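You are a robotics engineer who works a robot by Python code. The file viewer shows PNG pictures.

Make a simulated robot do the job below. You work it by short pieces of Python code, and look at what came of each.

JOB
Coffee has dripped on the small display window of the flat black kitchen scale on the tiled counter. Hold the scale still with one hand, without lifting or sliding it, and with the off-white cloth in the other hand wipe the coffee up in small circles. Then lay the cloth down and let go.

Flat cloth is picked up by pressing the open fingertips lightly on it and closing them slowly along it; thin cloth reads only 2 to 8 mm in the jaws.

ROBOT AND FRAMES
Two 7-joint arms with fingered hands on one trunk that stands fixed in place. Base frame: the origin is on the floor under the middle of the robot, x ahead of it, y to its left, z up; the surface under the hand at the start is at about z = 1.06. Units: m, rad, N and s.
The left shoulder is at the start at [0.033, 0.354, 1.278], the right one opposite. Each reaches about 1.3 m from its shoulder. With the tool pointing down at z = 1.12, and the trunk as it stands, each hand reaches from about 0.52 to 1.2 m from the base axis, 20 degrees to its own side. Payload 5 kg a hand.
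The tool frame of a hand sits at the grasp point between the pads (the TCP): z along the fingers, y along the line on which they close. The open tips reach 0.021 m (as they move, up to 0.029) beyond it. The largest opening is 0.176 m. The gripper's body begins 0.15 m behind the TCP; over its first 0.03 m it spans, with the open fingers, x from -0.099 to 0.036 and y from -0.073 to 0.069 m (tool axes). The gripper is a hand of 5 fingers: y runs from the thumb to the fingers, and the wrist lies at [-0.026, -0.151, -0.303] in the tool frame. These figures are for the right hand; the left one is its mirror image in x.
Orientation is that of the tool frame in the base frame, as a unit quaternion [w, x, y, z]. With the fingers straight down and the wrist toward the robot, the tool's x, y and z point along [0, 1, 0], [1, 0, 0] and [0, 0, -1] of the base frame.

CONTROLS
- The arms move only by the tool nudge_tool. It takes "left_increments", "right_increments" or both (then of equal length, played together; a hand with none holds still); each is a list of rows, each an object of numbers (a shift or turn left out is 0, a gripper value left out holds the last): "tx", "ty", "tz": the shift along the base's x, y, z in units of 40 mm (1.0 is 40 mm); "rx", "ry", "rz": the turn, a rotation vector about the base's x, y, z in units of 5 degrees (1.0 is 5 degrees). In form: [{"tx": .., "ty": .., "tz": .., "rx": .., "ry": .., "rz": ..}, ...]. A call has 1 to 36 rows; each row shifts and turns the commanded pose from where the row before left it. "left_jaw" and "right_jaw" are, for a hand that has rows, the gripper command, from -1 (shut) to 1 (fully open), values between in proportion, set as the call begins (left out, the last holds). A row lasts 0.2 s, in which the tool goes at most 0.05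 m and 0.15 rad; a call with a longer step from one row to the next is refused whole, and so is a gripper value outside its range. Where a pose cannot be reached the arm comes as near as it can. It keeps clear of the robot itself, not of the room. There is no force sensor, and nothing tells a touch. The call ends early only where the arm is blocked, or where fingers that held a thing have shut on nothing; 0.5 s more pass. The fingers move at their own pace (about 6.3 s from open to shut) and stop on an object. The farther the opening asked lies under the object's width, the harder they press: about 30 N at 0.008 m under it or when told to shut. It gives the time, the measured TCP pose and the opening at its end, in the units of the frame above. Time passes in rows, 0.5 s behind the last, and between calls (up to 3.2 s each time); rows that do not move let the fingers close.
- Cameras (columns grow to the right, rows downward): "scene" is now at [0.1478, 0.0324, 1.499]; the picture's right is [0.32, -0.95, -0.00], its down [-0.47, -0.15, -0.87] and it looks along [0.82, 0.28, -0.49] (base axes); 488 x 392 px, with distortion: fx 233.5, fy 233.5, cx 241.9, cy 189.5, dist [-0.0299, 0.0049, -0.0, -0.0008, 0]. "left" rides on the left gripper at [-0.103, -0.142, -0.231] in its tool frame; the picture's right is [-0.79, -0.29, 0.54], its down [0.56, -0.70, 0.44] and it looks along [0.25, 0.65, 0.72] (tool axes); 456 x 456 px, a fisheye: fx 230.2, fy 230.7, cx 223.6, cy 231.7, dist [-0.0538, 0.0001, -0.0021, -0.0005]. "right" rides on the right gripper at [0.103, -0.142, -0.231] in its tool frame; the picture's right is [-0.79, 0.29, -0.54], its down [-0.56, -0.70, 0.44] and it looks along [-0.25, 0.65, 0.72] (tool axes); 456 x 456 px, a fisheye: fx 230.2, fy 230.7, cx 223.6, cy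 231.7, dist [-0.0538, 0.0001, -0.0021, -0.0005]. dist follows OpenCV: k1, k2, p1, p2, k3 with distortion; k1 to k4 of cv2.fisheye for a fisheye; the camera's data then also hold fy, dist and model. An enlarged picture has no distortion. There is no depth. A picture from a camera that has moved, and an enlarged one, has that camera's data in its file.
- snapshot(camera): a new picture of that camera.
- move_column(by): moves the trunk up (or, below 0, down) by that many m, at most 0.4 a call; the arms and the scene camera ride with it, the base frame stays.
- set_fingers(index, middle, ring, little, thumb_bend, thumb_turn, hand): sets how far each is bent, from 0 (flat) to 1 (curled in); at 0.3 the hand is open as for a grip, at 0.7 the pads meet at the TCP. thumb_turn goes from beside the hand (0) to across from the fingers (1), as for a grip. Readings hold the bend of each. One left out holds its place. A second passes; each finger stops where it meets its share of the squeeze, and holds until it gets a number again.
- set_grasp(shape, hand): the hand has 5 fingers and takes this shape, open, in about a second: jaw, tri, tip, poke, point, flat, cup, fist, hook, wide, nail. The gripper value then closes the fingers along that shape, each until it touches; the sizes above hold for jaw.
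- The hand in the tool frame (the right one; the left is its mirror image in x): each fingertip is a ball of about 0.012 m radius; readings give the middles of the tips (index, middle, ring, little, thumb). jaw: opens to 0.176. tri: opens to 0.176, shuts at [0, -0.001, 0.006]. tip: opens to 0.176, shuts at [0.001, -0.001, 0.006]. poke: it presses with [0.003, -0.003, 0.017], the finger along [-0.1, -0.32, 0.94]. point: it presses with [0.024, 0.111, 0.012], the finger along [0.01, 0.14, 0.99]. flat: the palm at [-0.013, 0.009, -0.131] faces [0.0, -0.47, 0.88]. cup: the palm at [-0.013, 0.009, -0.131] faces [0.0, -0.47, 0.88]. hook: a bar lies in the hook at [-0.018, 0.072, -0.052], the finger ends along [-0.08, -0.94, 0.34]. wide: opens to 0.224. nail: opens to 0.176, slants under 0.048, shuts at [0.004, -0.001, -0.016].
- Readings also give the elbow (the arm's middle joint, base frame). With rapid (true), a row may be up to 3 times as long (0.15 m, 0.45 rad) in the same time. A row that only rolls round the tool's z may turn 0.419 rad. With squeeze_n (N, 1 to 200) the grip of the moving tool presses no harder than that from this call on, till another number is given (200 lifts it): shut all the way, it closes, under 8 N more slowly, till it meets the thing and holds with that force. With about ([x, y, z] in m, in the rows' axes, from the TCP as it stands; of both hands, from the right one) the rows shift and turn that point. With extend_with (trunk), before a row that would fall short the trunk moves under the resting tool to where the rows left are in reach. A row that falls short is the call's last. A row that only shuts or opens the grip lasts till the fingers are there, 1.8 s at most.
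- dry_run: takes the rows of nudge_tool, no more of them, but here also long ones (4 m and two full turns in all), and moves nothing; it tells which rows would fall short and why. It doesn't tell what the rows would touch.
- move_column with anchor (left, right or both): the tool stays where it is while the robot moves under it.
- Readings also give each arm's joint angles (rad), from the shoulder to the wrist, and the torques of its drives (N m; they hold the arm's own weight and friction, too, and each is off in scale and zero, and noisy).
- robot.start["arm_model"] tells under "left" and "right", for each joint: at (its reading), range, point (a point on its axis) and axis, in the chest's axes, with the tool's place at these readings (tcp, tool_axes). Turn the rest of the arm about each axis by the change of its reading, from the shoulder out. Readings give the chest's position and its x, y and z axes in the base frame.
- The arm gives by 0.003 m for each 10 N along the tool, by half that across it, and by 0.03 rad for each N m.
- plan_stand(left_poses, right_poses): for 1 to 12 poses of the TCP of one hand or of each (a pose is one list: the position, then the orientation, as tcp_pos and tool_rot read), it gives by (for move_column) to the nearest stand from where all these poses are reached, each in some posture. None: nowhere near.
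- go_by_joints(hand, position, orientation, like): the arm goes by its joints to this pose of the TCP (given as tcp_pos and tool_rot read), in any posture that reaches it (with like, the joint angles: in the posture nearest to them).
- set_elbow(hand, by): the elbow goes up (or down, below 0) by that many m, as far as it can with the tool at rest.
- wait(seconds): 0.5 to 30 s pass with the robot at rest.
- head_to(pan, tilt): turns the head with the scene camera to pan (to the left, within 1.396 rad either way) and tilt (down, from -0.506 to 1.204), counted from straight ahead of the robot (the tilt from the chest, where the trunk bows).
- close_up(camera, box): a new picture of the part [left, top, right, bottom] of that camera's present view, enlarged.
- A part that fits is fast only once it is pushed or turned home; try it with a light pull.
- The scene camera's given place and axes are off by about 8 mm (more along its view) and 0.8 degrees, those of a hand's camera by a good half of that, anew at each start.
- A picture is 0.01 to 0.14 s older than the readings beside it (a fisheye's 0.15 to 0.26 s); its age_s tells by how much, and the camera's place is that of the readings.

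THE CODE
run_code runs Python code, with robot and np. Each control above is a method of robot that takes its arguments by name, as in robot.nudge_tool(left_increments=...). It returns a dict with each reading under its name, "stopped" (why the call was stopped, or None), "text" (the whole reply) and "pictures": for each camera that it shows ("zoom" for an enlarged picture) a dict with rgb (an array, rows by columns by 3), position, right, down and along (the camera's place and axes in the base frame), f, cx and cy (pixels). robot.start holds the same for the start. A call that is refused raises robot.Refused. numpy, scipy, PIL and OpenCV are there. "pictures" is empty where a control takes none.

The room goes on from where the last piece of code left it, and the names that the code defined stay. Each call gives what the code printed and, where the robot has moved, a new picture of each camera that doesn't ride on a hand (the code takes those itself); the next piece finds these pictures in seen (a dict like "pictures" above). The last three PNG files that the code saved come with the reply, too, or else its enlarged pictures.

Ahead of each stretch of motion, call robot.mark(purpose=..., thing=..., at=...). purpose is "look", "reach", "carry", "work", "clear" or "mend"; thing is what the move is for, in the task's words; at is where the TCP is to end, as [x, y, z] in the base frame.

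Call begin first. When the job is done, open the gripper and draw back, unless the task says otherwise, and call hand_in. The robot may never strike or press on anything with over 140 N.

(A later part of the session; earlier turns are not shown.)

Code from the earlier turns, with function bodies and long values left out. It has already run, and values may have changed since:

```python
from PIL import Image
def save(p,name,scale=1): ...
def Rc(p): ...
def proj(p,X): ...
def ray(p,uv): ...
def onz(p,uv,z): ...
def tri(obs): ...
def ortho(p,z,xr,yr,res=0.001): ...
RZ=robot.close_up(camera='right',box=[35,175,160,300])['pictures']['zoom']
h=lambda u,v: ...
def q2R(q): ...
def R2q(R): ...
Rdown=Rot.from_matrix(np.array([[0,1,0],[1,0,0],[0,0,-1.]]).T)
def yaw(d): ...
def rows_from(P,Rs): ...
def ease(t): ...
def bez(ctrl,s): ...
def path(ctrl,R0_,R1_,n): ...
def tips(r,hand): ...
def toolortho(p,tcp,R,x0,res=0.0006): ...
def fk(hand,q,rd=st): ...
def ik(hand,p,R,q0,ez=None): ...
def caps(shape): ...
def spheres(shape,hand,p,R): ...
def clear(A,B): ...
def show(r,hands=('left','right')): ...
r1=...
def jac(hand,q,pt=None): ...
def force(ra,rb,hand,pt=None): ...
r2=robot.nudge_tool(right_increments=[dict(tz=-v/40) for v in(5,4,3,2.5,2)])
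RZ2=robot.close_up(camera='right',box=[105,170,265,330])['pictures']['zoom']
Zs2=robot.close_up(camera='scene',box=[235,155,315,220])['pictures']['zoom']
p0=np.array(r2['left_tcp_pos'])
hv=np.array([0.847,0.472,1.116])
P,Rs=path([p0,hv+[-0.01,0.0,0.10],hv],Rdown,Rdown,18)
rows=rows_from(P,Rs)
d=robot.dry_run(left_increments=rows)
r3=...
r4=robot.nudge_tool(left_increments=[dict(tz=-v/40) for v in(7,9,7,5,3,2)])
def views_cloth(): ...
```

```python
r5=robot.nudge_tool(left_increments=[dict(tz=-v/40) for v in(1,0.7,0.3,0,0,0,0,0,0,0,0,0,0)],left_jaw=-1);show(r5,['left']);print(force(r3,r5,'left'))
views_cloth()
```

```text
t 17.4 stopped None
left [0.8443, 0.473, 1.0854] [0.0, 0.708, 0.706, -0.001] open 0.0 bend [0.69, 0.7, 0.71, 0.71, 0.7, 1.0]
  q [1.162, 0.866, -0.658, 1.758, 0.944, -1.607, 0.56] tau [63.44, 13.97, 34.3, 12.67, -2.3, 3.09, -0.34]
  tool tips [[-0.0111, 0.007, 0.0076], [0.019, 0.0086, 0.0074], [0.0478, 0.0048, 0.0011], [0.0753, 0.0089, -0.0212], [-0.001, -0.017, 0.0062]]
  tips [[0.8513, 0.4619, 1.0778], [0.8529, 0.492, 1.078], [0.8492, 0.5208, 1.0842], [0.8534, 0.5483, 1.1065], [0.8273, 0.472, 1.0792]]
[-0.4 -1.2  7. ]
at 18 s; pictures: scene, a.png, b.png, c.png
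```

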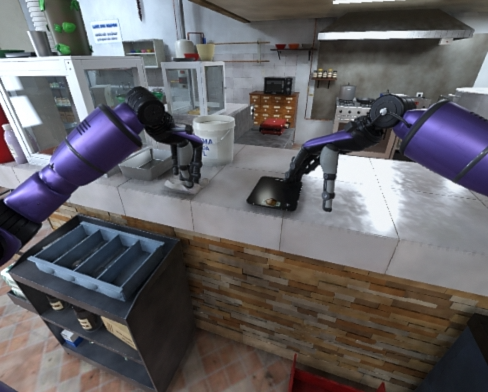

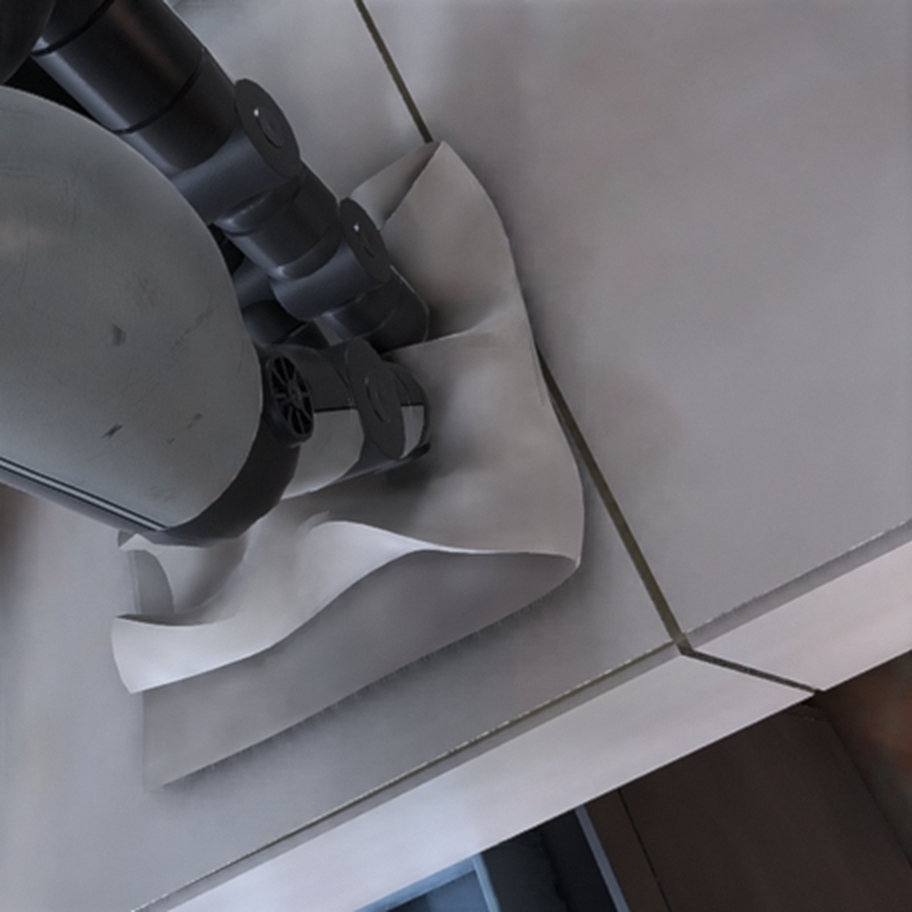

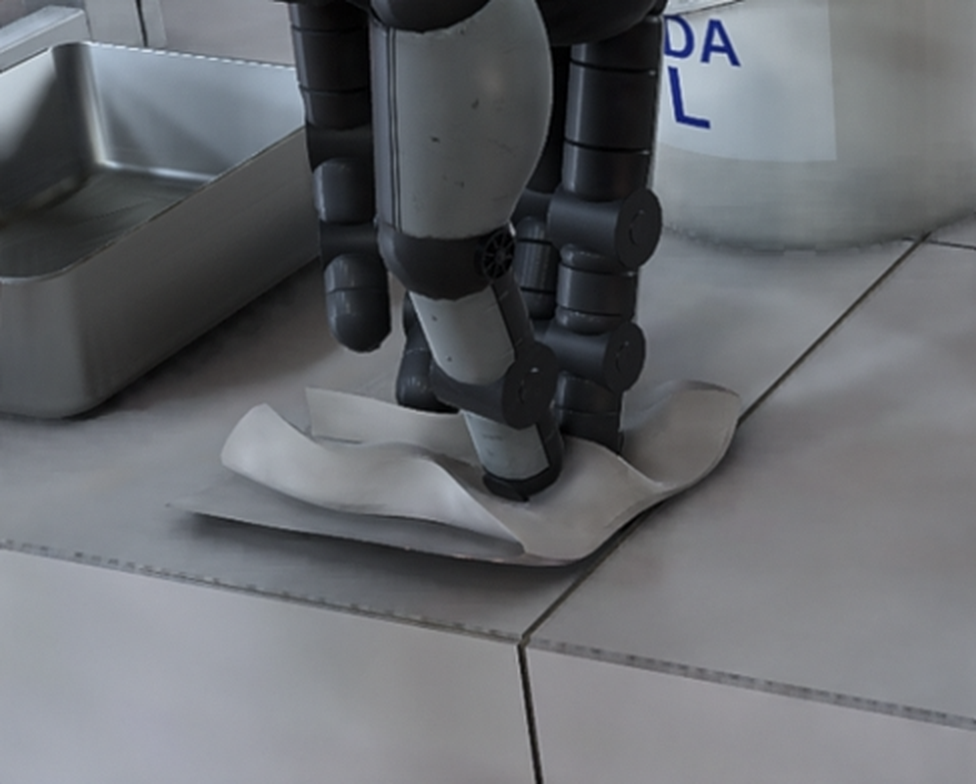

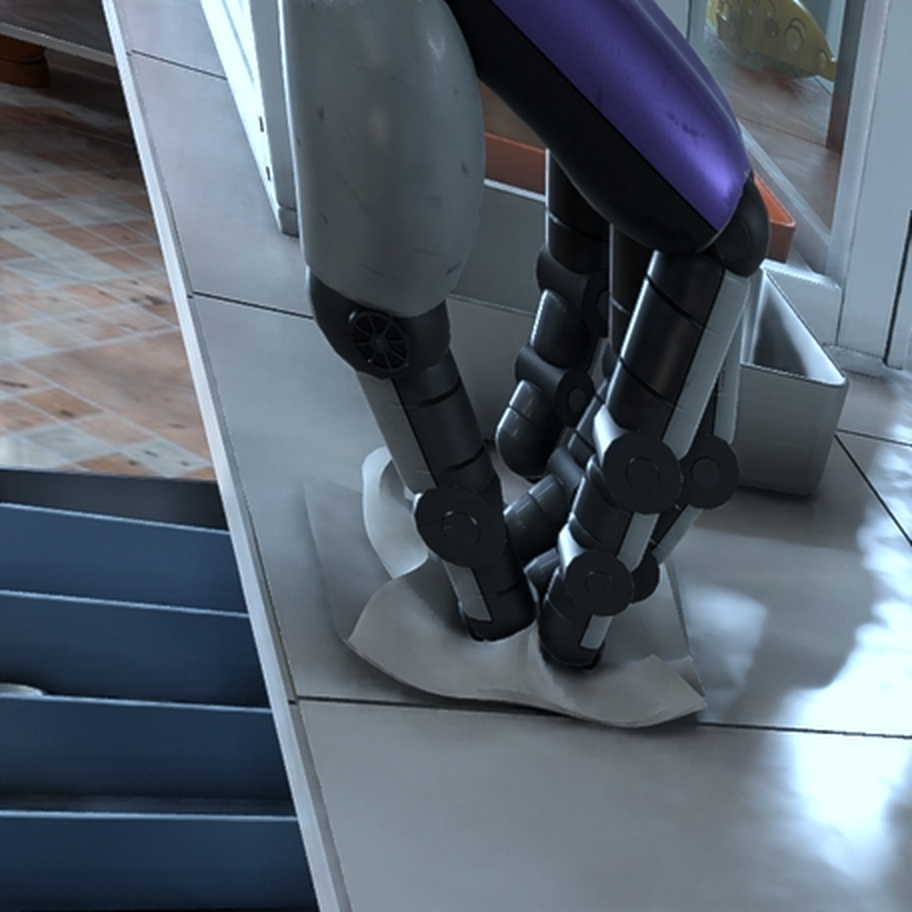

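```python
robot.mark(purpose='carry',thing='off-white cloth',at=[0.81,0.155,1.105])
p0=np.array(r5['left_tcp_pos'])
P,Rs=path([p0,p0+[0,0,0.055],p0+[0,-0.05,0.066]],Rdown,Rdown,8)
r6=robot.nudge_tool(left_increments=rows_from(P,Rs));show(r6,['left'])
views_cloth()
save(robot.close_up(camera='scene',box=[155,135,250,211])['pictures']['zoom'],'b.png',2)
```

```text
t 19.6 stopped None
left [0.8473, 0.4234, 1.1492] [-0.003, 0.708, 0.706, 0.0] open 0.0 bend [0.68, 0.7, 0.71, 0.71, 0.7, 1.0]
  q [1.283, 0.771, -0.675, 1.742, 0.934, -1.731, 0.6] tau [70.76, 10.12, 36.35, 12.97, -2.25, 3.84, -0.19]
  tool tips [[-0.0111, 0.007, 0.0076], [0.019, 0.0086, 0.0074], [0.0478, 0.0048, 0.0011], [0.0753, 0.0089, -0.0212], [-0.001, -0.017, 0.0062]]
  tips [[0.8542, 0.4123, 1.1415], [0.8559, 0.4424, 1.1418], [0.8522, 0.4712, 1.1483], [0.8565, 0.4986, 1.1707], [0.8303, 0.4225, 1.1431]]
at 21 s; pictures: scene, a.png, c.png, b.png
```

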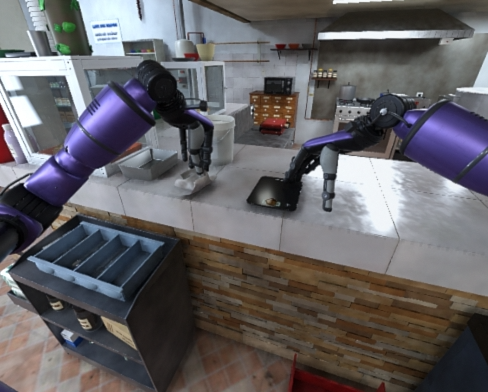

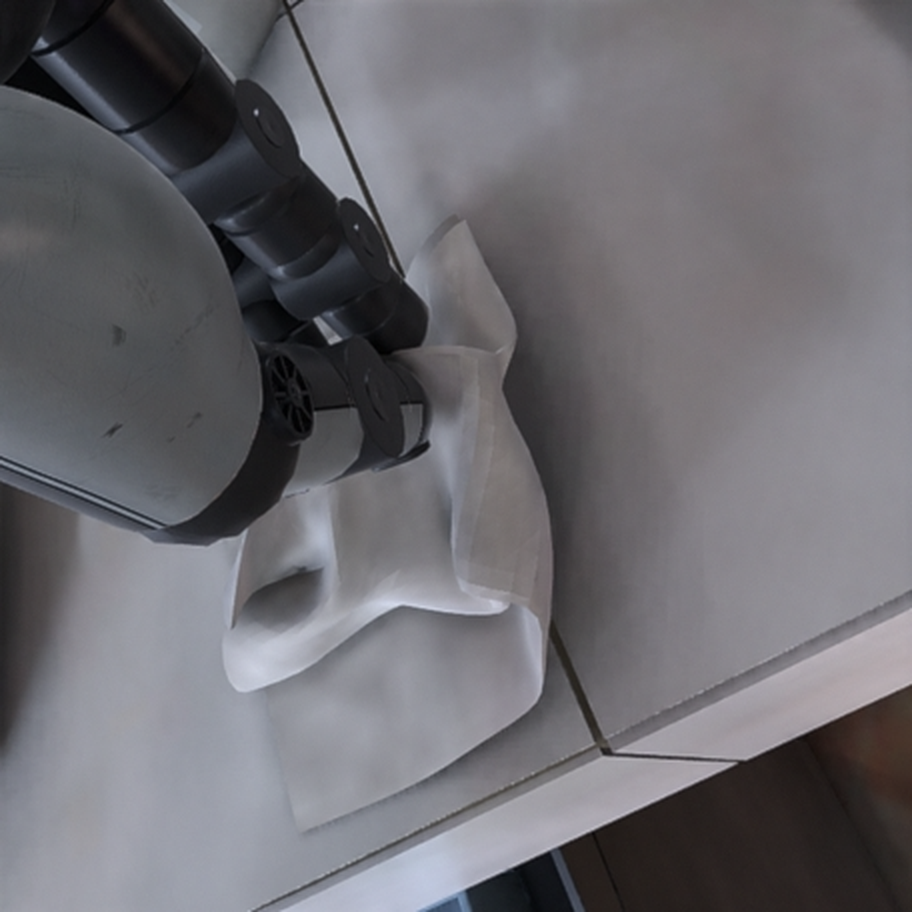

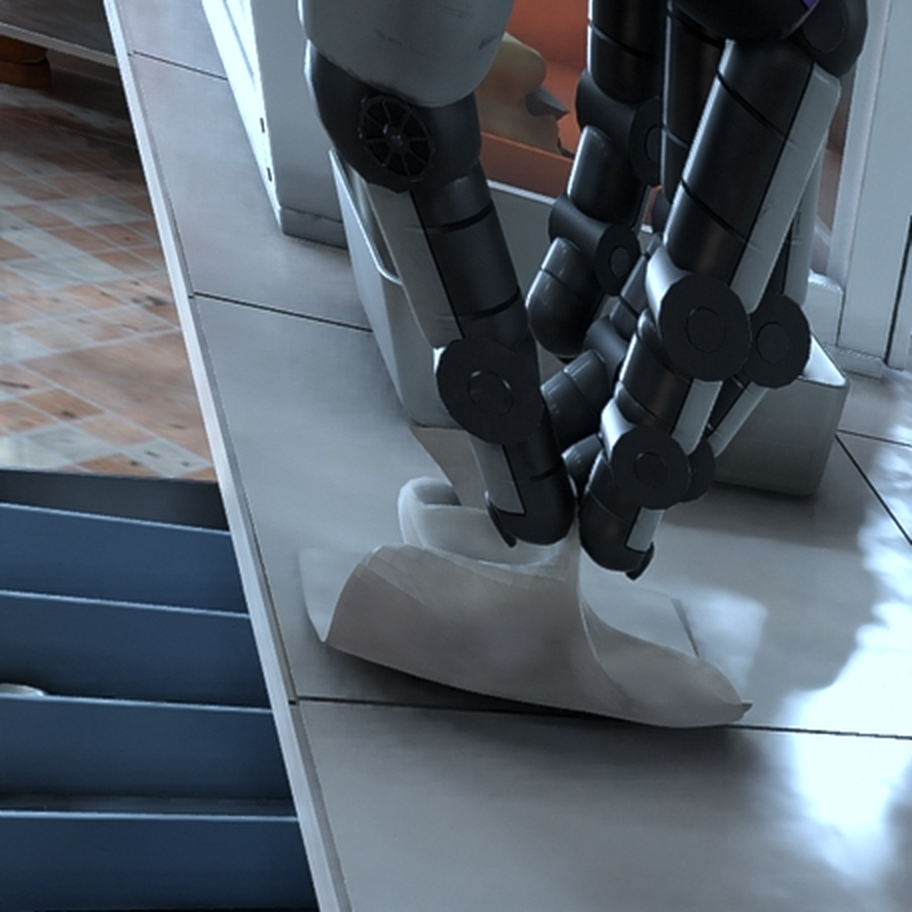

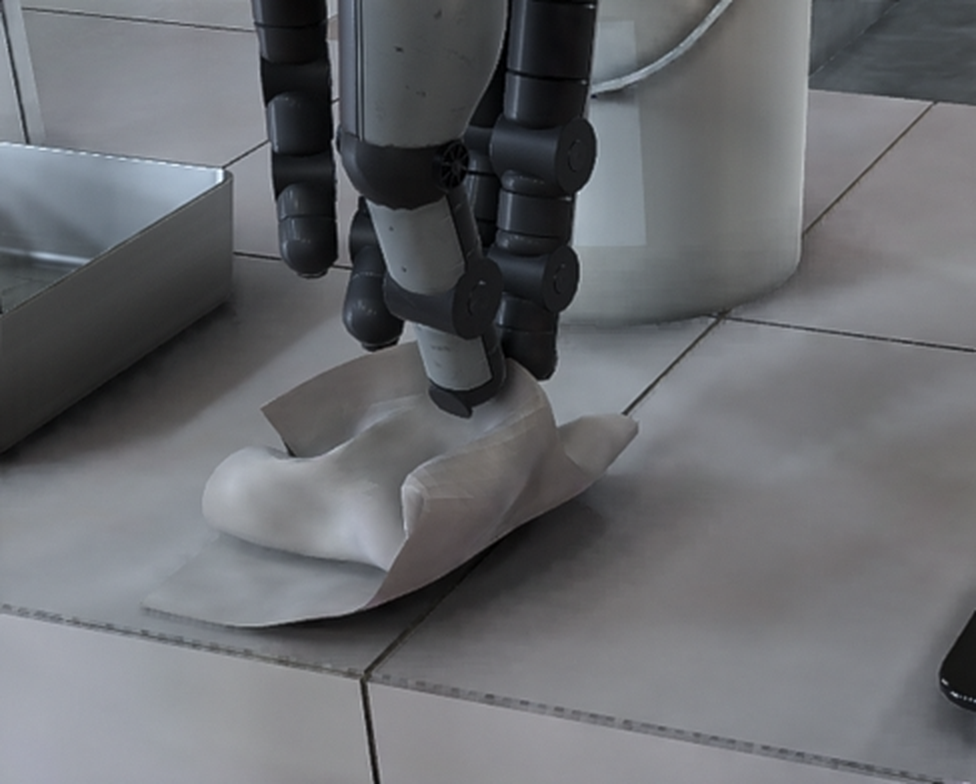

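```python
B=spheres('jaw','right',np.array(r6['right_tcp_pos']),q2R(r6['right_tool_rot']))
for ly in (0,-10,-20):
    print(ly,[clear(spheres('shut','left',np.array(p),yaw(ly)),B) for p in([0.812,0.152,1.16],[0.812,0.152,1.105],[0.825,0.137,1.105],[0.81,0.132,1.105])], ik('left',np.array([0.79,0.14,1.16]),yaw(ly),np.array(r6['left_joint angles'])).round(2))
Rw=yaw(-12)
p0=np.array(r6['left_tcp_pos']);pe=np.array([0.812,0.153,1.150])
P,Rs=path([p0,[0.86,0.33,1.175],[0.84,0.18,1.18],pe],Rdown,Rw,14)
rows=rows_from(P,Rs);d=robot.dry_run(left_increments=rows);print(d['text'])
print(min(clear(spheres('shut','left',p,R),B) for p,R in zip(P,Rs)))
def views():
    global VL,VS,VR
    VL=robot.close_up(camera='left',box=[170,205,330,365])['pictures']['zoom'];save(VL,'a.png',2)
    VS=robot.close_up(camera='scene',box=[225,155,310,223])['pictures']['zoom'];save(VS,'b.png',2)
    VR=robot.close_up(camera='right',box=[70,150,230,310])['pictures']['zoom'];save(VR,'c.png',2)
if 'every row is in reach' in d['text'] and min(clear(spheres('shut','left',p,R),B) for p,R in zip(P,Rs))[0]>0.02:
    r7=robot.nudge_tool(left_increments=rows);show(r7);views()
```

```text
0 [(np.float64(0.045), 4, 4), (np.float64(0.039), 4, 4), (np.float64(0.02), 4, 4), (np.float64(0.032), 4, 4)] [ 1.38  0.37 -0.85  1.78  0.78 -1.93  0.95]
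-10 [(np.float64(0.041), 4, 4), (np.float64(0.037), 4, 4), (np.float64(0.02), 4, 4), (np.float64(0.032), 4, 4)] [ 1.37  0.41 -0.83  1.79  0.86 -1.84  0.8 ]
-20 [(np.float64(0.039), 4, 4), (np.float64(0.039), 4, 4), (np.float64(0.022), 4, 4), (np.float64(0.032), 6, 4)] [ 1.36  0.43 -0.81  1.77  0.95 -1.76  0.63]
every row is in reach
left fingertips at the last pose, as now bent (base frame): [[0.815, 0.14, 1.141], [0.822, 0.17, 1.142], [0.825, 0.198, 1.148], [0.835, 0.224, 1.17], [0.793, 0.155, 1.143]]
(np.float64(0.04), 4, 4)
t 27.6 stopped None
left [0.8101, 0.1542, 1.1491] [-0.002, 0.778, 0.628, 0.0] open 0.0 bend [0.68, 0.7, 0.71, 0.71, 0.7, 1.0]
  q [1.365, 0.438, -0.822, 1.789, 0.881, -1.805, 0.75] tau [74.19, 0.88, 36.09, 12.32, -2.65, 3.33, -0.21]
  tool tips [[-0.0111, 0.007, 0.0076], [0.019, 0.0086, 0.0074], [0.0478, 0.0048, 0.0011], [0.0753, 0.0089, -0.0212], [-0.001, -0.017, 0.0062]]
  tips [[0.8146, 0.1419, 1.1415], [0.8225, 0.171, 1.1417], [0.8249, 0.1999, 1.1481], [0.8347, 0.2259, 1.1705], [0.7933, 0.1568, 1.143]]
right [0.8694, 0.0437, 1.1016] [-0.107, 0.38, 0.917, 0.058] open 0.1755 bend [0.3, 0.3, 0.3, 0.3, 0.31, 0.97]
  q [1.555, 0.302, -1.192, 1.283, -1.653, 1.185, -2.913] tau [73.62, -2.38, 23.48, 0.52, 0.15, -4.35, -0.94]
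  tool tips [[0.0114, 0.0999, 0.0051], [-0.0193, 0.0996, 0.0061], [-0.0481, 0.1004, 0.0001], [-0.0751, 0.0977, -0.0323], [0.0004, -0.1014, 0.0043]]
  tips [[0.9316, 0.1228, 1.1019], [0.9524, 0.1018, 1.0935], [0.9737, 0.0815, 1.0925], [0.9953, 0.0551, 1.1173], [0.7966, -0.0267, 1.095]]
at 28 s; pictures: scene, a.png, b.png, c.png
```

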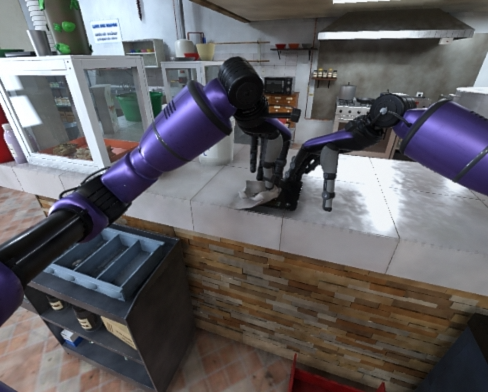

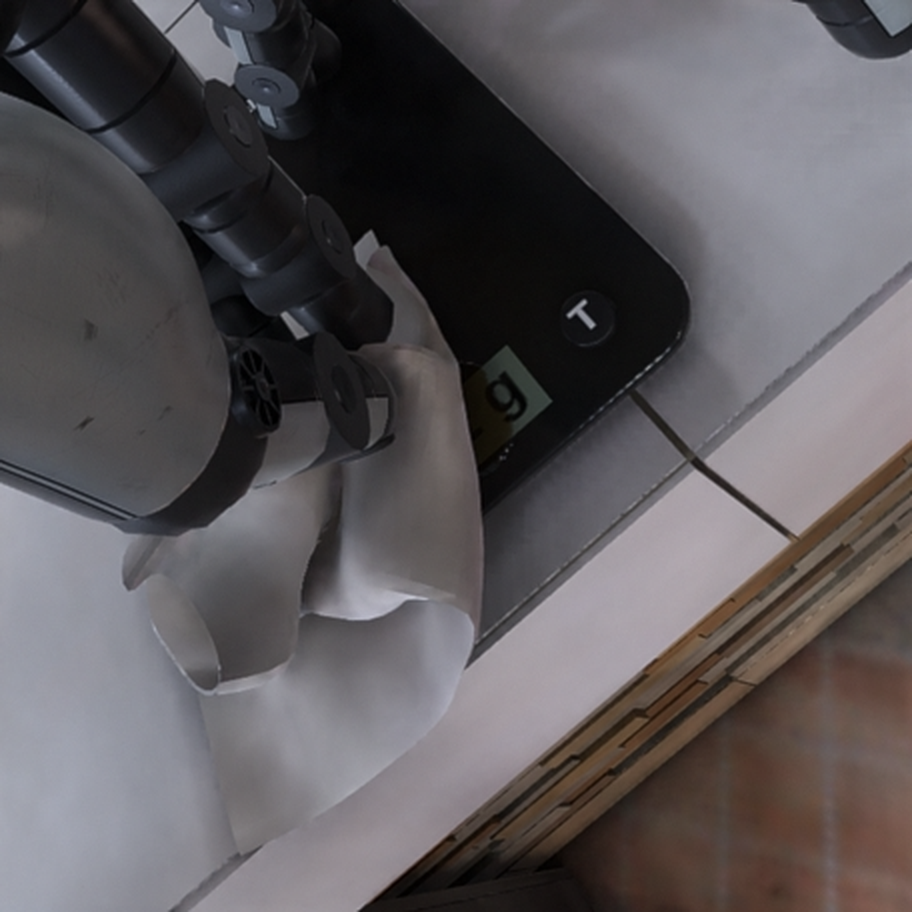

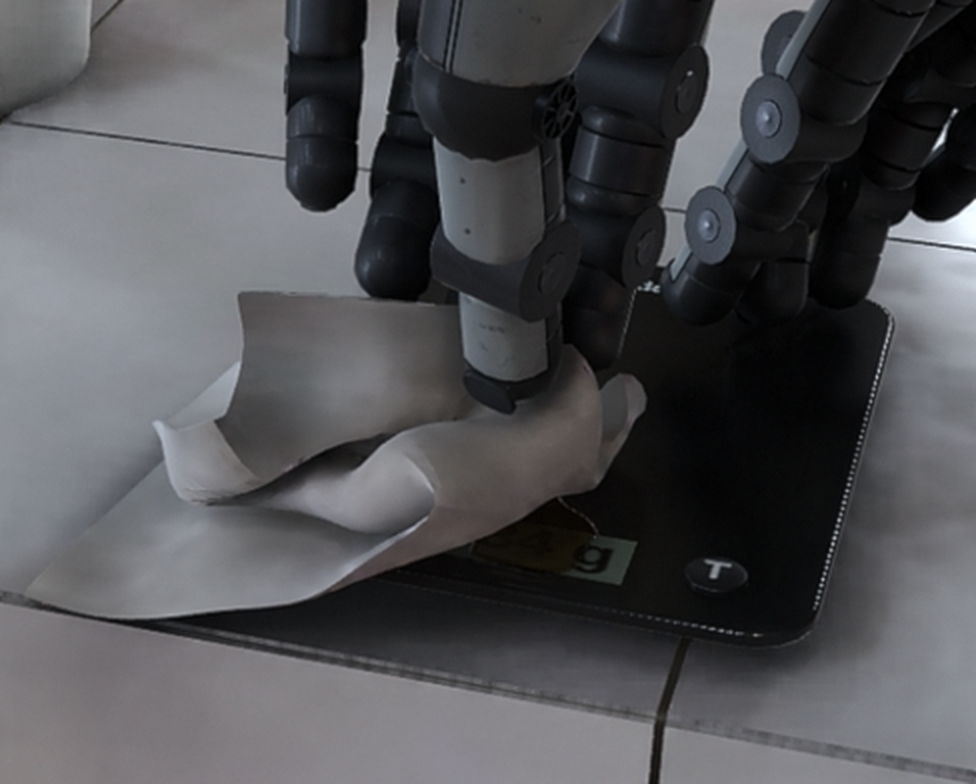

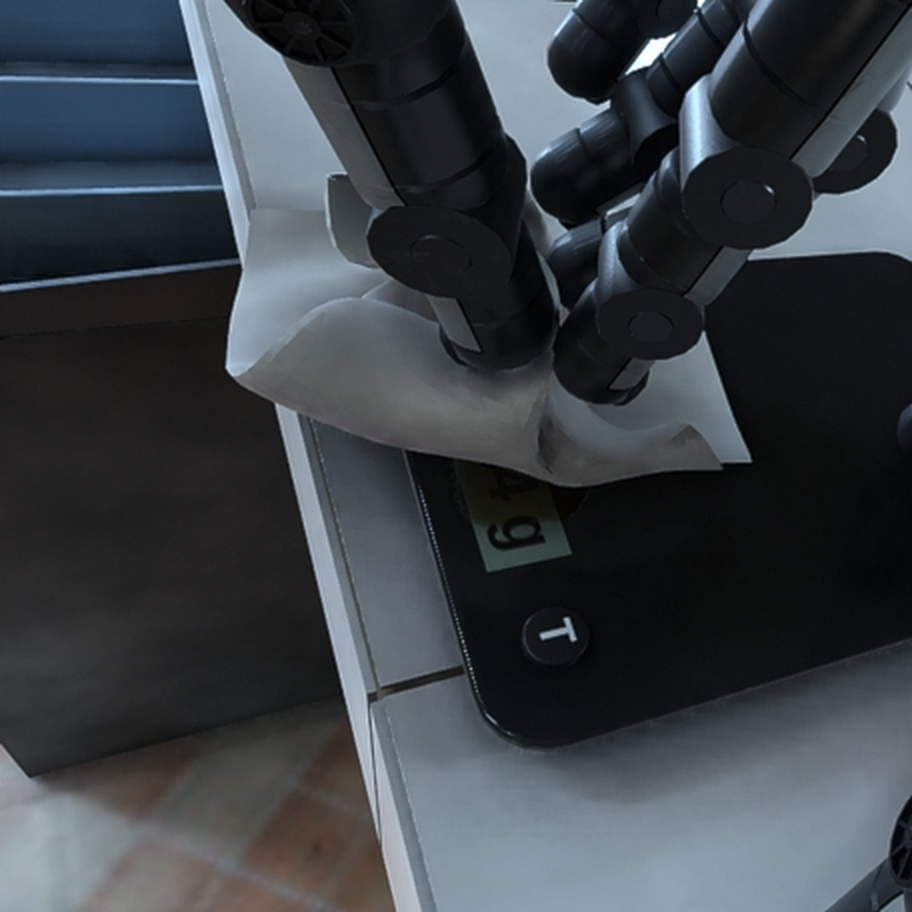

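```python
robot.mark(purpose='work',thing='coffee on the display window',at=[0.813,0.153,1.105])
p0=np.array(r7['left_tcp_pos'])
P,Rs=path([p0,p0+[0.003,-0.001,-0.0445]],Rw,Rw,8)
r8=robot.nudge_tool(left_increments=rows_from(P,Rs));show(r8);print(force(r7,r8,'left'),force(r1,r8,'right',[-0.03,0.1,0.01]));views()
```

```text
t 29.9 stopped None
left [0.8139, 0.1509, 1.1066] [-0.002, 0.778, 0.628, 0.0] open 0.0 bend [0.68, 0.71, 0.71, 0.71, 0.7, 1.0]
  q [1.306, 0.449, -0.843, 1.808, 0.841, -1.763, 0.756] tau [70.54, 0.52, 34.27, 13.85, -2.26, 3.0, -0.08]
  tool tips [[-0.0119, 0.0091, 0.0078], [0.0188, 0.0042, 0.0056], [0.0478, 0.0048, 0.0011], [0.0753, 0.0089, -0.0212], [-0.001, -0.0137, 0.0059]]
  tips [[0.8203, 0.1374, 1.0987], [0.822, 0.1684, 1.101], [0.8287, 0.1966, 1.1056], [0.8385, 0.2226, 1.128], [0.8003, 0.1528, 1.1007]]
right [0.8693, 0.0437, 1.102] [-0.106, 0.38, 0.917, 0.057] open 0.1757 bend [0.3, 0.3, 0.3, 0.3, 0.31, 0.97]
  q [1.555, 0.302, -1.192, 1.285, -1.655, 1.185, -2.911] tau [73.27, -3.27, 23.86, 0.27, 0.19, -4.35, -0.92]
  tool tips [[0.0114, 0.0999, 0.0051], [-0.0191, 0.0997, 0.0075], [-0.0481, 0.1004, 0.0001], [-0.0751, 0.0977, -0.0323], [0.0004, -0.1014, 0.0043]]
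  tips [[0.9315, 0.1228, 1.1022], [0.952, 0.1023, 1.0926], [0.9736, 0.0815, 1.0929], [0.9952, 0.0551, 1.1179], [0.7965, -0.0267, 1.0955]]
[3.4 0.3 3.3] [-2.  -1.9  6.4]
at 30 s; pictures: scene, a.png, b.png, c.png
```

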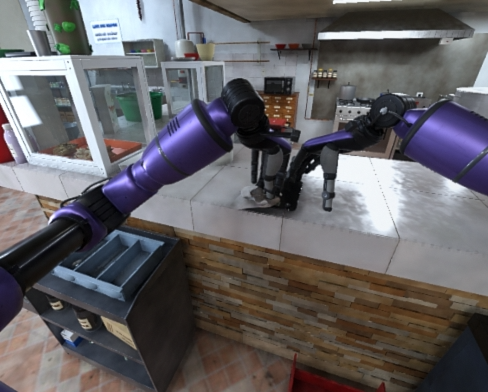

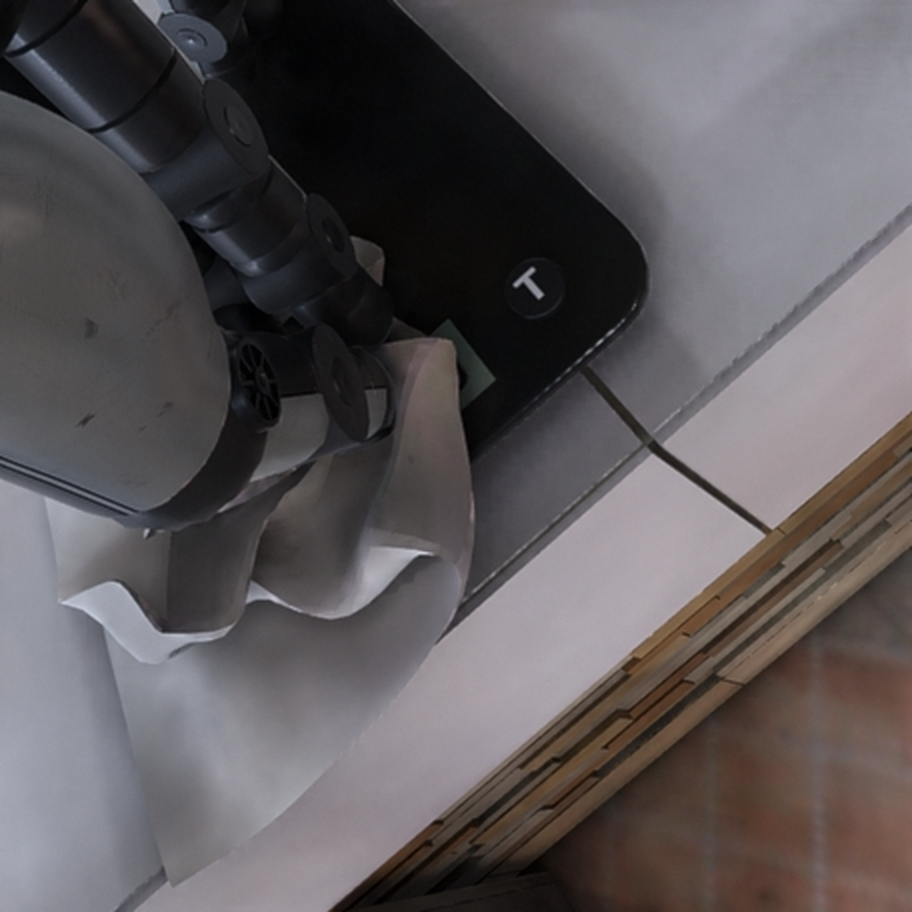

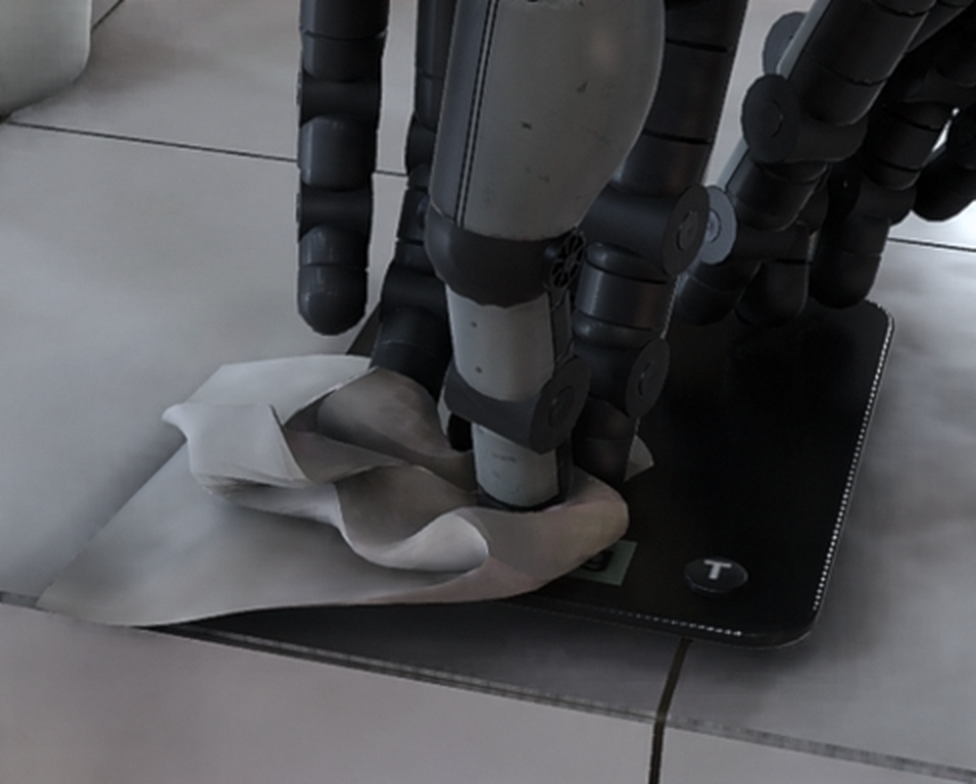

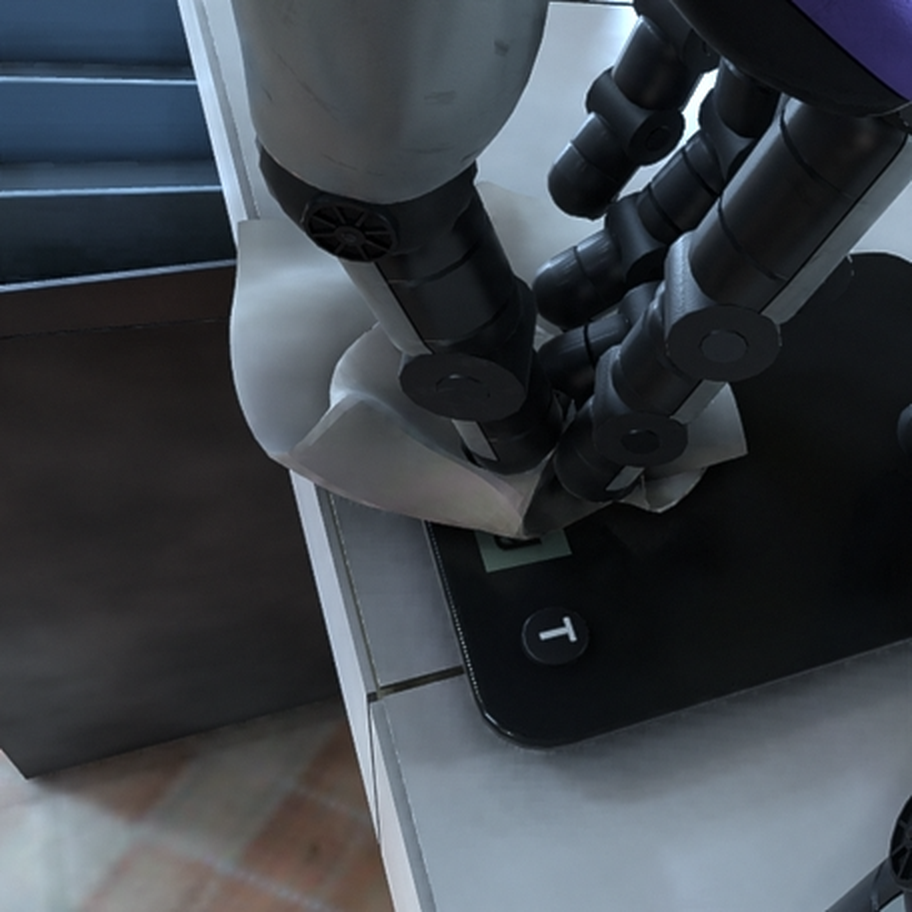

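```python
p0=np.array(r8['left_tcp_pos']); c=np.array([0.811,0.150,p0[2]-0.001])
P=[p0]
for i in range(1,37):
    a=np.pi/2+2*np.pi*i/9; w=ease(min(1,i/4))
    P.append(p0*(1-w)+w*(c+0.017*np.array([np.cos(a),np.sin(a),0])))
cmd=P[-1].copy()
r9=robot.nudge_tool(left_increments=rows_from(P,[Rw]*len(P)));show(r9);print(cmd,force(r7,r9,'left'),force(r1,r9,'right',[-0.03,0.1,0.01]));views()
```

```text
t 37.5 stopped None
left [0.8141, 0.1689, 1.1044] [0.005, 0.777, 0.63, 0.001] open 0.0 bend [0.68, 0.71, 0.71, 0.71, 0.7, 1.0]
  q [1.288, 0.485, -0.829, 1.833, 0.846, -1.744, 0.745] tau [70.07, 2.94, 33.73, 13.07, -2.16, 2.51, -0.3]
  tool tips [[-0.0119, 0.0091, 0.0078], [0.0188, 0.0042, 0.0056], [0.0478, 0.0048, 0.0011], [0.0753, 0.0089, -0.0212], [-0.001, -0.0137, 0.0059]]
  tips [[0.8206, 0.1553, 1.0967], [0.8221, 0.1864, 1.0987], [0.8287, 0.2147, 1.1031], [0.8382, 0.2409, 1.1253], [0.8005, 0.1707, 1.0984]]
right [0.8696, 0.0437, 1.1017] [-0.106, 0.38, 0.917, 0.056] open 0.1756 bend [0.3, 0.3, 0.3, 0.3, 0.31, 0.97]
  q [1.555, 0.3, -1.194, 1.283, -1.655, 1.185, -2.909] tau [73.14, -3.76, 21.47, 1.55, 0.32, -4.58, -1.03]
  tool tips [[0.0114, 0.0999, 0.0051], [-0.0191, 0.0997, 0.0075], [-0.0481, 0.1004, 0.0001], [-0.0751, 0.0977, -0.0323], [0.0004, -0.1014, 0.0043]]
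  tips [[0.9318, 0.1229, 1.1017], [0.9523, 0.1023, 1.0921], [0.9739, 0.0815, 1.0924], [0.9955, 0.0552, 1.1174], [0.7968, -0.0267, 1.0954]]
[0.811  0.167  1.1056] [ 3.7 -2.4  4.1] [-0.7 -2.1  7.4]
at 38 s; pictures: scene, a.png, b.png, c.png
```

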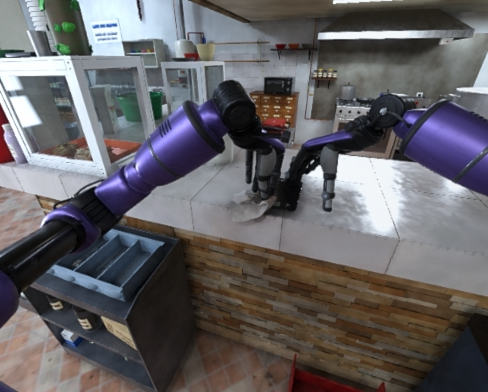

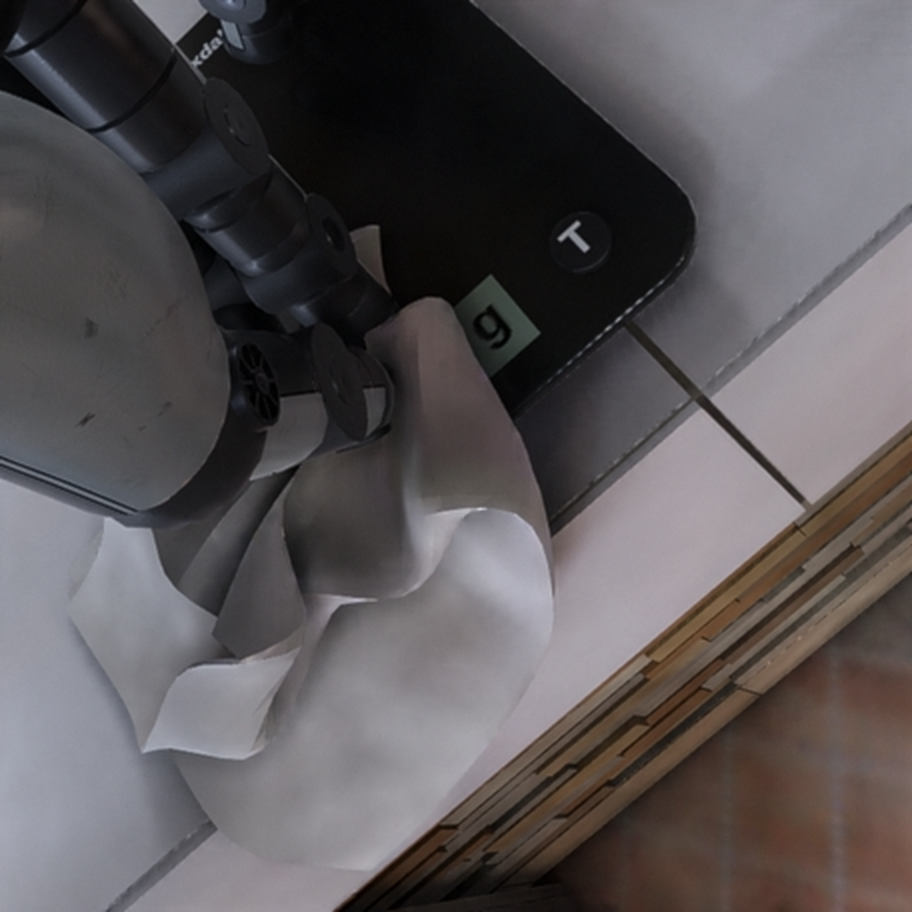

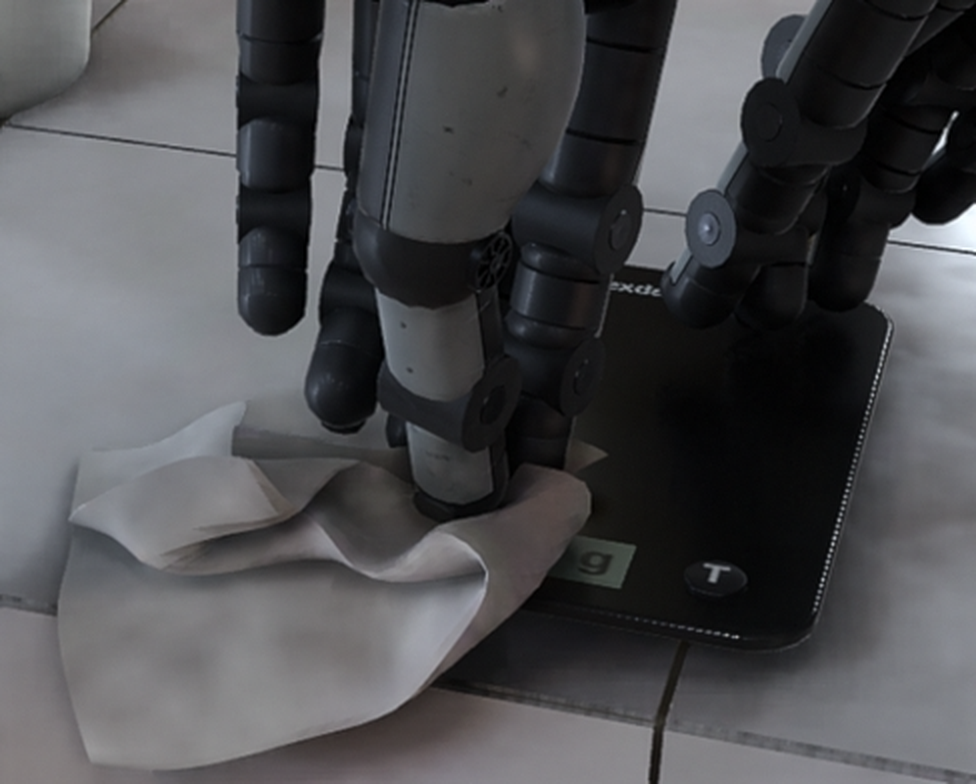

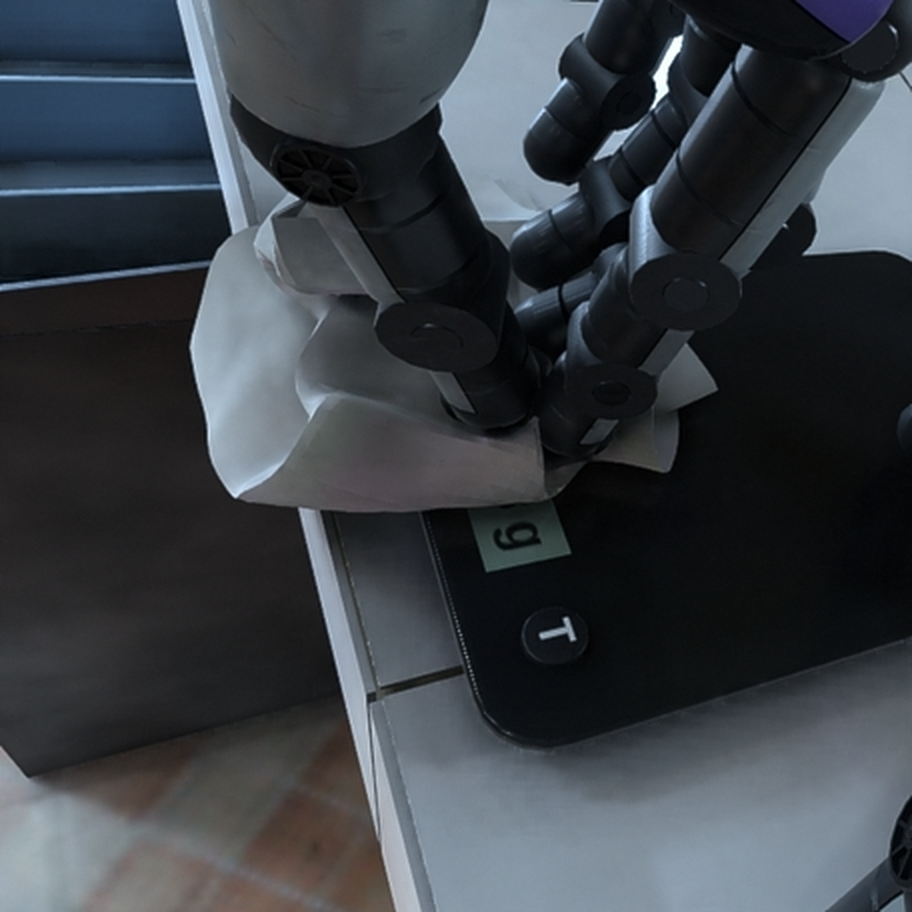

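```python
def saveg(p,name,g=0.55):
    Image.fromarray((255*(np.asarray(p['rgb'])/255.)**g).astype('uint8')).resize((p['rgb'].shape[1]*2,p['rgb'].shape[0]*2),Image.LANCZOS).save(name)
saveg(robot.close_up(camera='left',box=[220,230,296,306])['pictures']['zoom'],'a.png')
saveg(robot.close_up(camera='right',box=[108,205,184,281])['pictures']['zoom'],'b.png')
saveg(robot.close_up(camera='scene',box=[235,160,315,225])['pictures']['zoom'],'c.png')
```

```text
at 38 s; pictures: a.png, b.png, c.png
```

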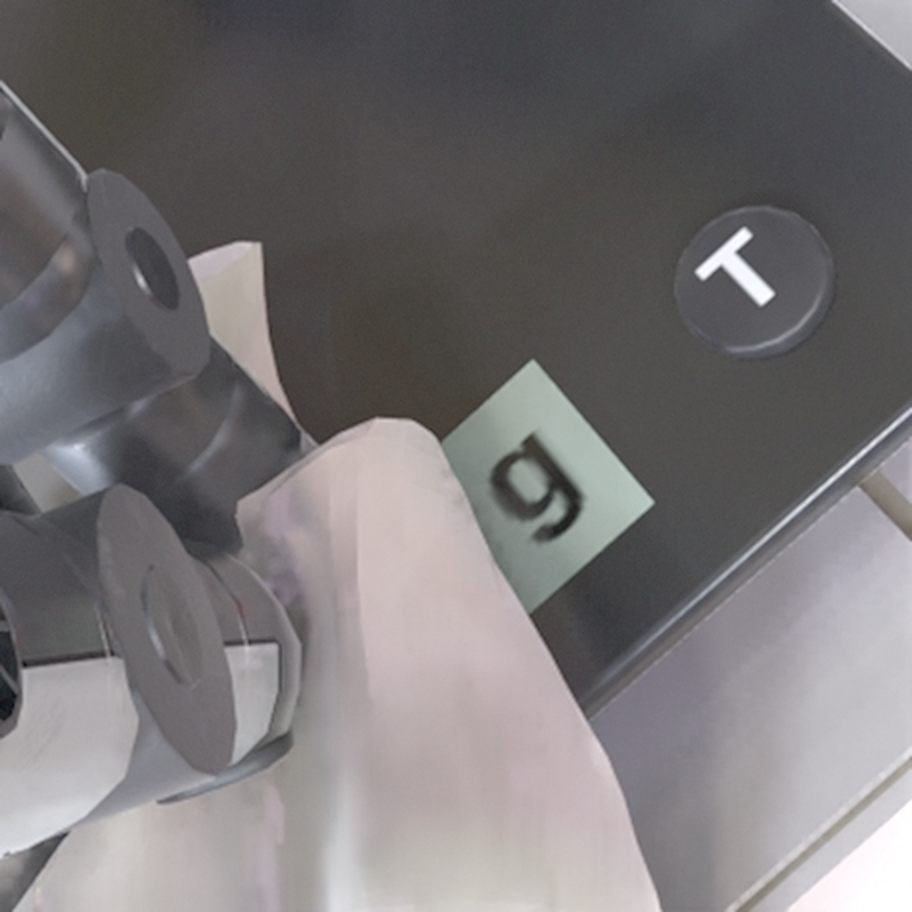

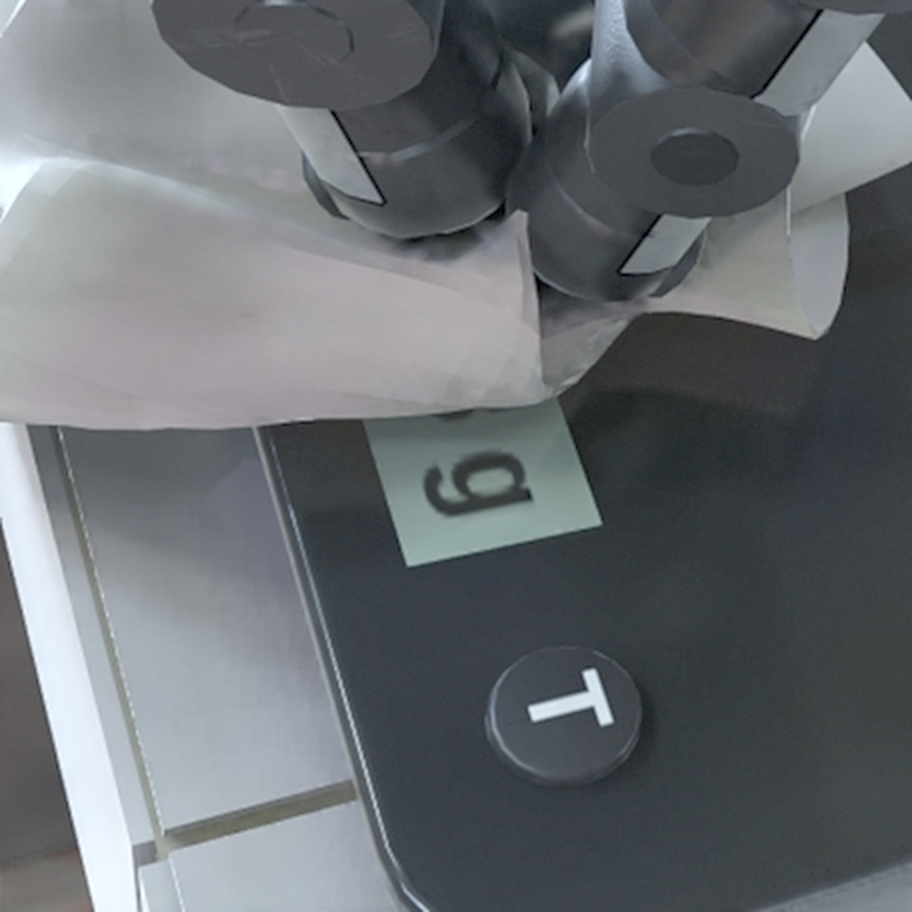

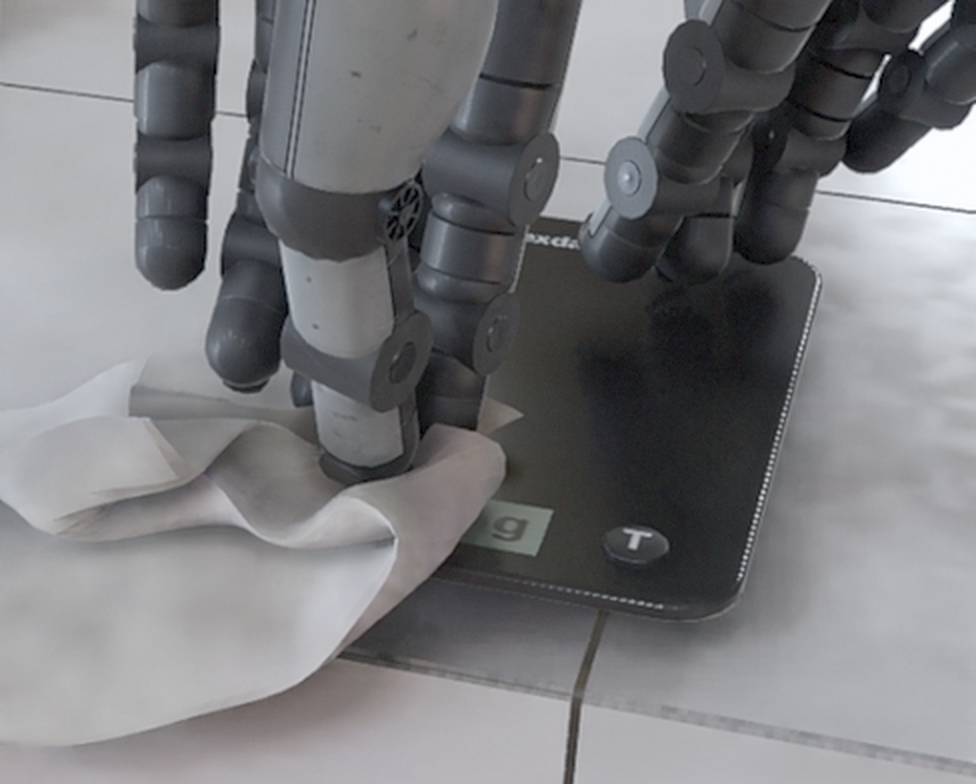

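```python
robot.mark(purpose='carry',thing='off-white cloth',at=[0.88,0.45,1.095])
p0=np.array(r9['left_tcp_pos'])
P,Rs=path([p0,p0+[0.005,0.0,0.08],[0.85,0.235,1.225]],Rw,yaw(-10),10)
print(min(clear(spheres('shut','left',p,R),B) for p,R in zip(P,Rs)))
r10=robot.nudge_tool(left_increments=rows_from(P,Rs));show(r10)
saveg(robot.close_up(camera='right',box=[108,190,198,280])['pictures']['zoom'],'a.png')
saveg(robot.close_up(camera='scene',box=[235,160,315,225])['pictures']['zoom'],'b.png',0.7)
save(robot.close_up(camera='scene',box=[190,125,310,222])['pictures']['zoom'],'c.png',2)
```

```text
(np.float64(0.043), 4, 4)
t 40.4 stopped None
left [0.8466, 0.2336, 1.2254] [-0.002, 0.765, 0.644, 0.001] open 0.0 bend [0.68, 0.71, 0.71, 0.71, 0.7, 1.0]
  q [1.463, 0.494, -0.761, 1.665, 0.942, -1.826, 0.635] tau [76.78, 1.93, 34.11, 11.69, -2.46, 3.82, -0.2]
  tool tips [[-0.0119, 0.0091, 0.0078], [0.0188, 0.0042, 0.0056], [0.0478, 0.0048, 0.0011], [0.0753, 0.0089, -0.0212], [-0.001, -0.0137, 0.0059]]
  tips [[0.8535, 0.2204, 1.2175], [0.8539, 0.2514, 1.2199], [0.8595, 0.2799, 1.2245], [0.8682, 0.3062, 1.2469], [0.8329, 0.235, 1.2195]]
right [0.8694, 0.0437, 1.1017] [-0.106, 0.38, 0.917, 0.056] open 0.1757 bend [0.3, 0.3, 0.3, 0.3, 0.31, 0.97]
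  q [1.555, 0.302, -1.192, 1.285, -1.653, 1.185, -2.911] tau [74.4, -4.8, 23.11, 1.51, -0.05, -4.72, -0.64]
  tool tips [[0.0114, 0.0999, 0.0051], [-0.0188, 0.1011, 0.0069], [-0.0481, 0.1004, 0.0001], [-0.0751, 0.0977, -0.0323], [0.0004, -0.1014, 0.0043]]
  tips [[0.9316, 0.1229, 1.1017], [0.953, 0.1033, 1.0928], [0.9737, 0.0815, 1.0924], [0.9953, 0.0552, 1.1174], [0.7966, -0.0267, 1.0954]]
at 41 s; pictures: scene, a.png, b.png, c.png
```

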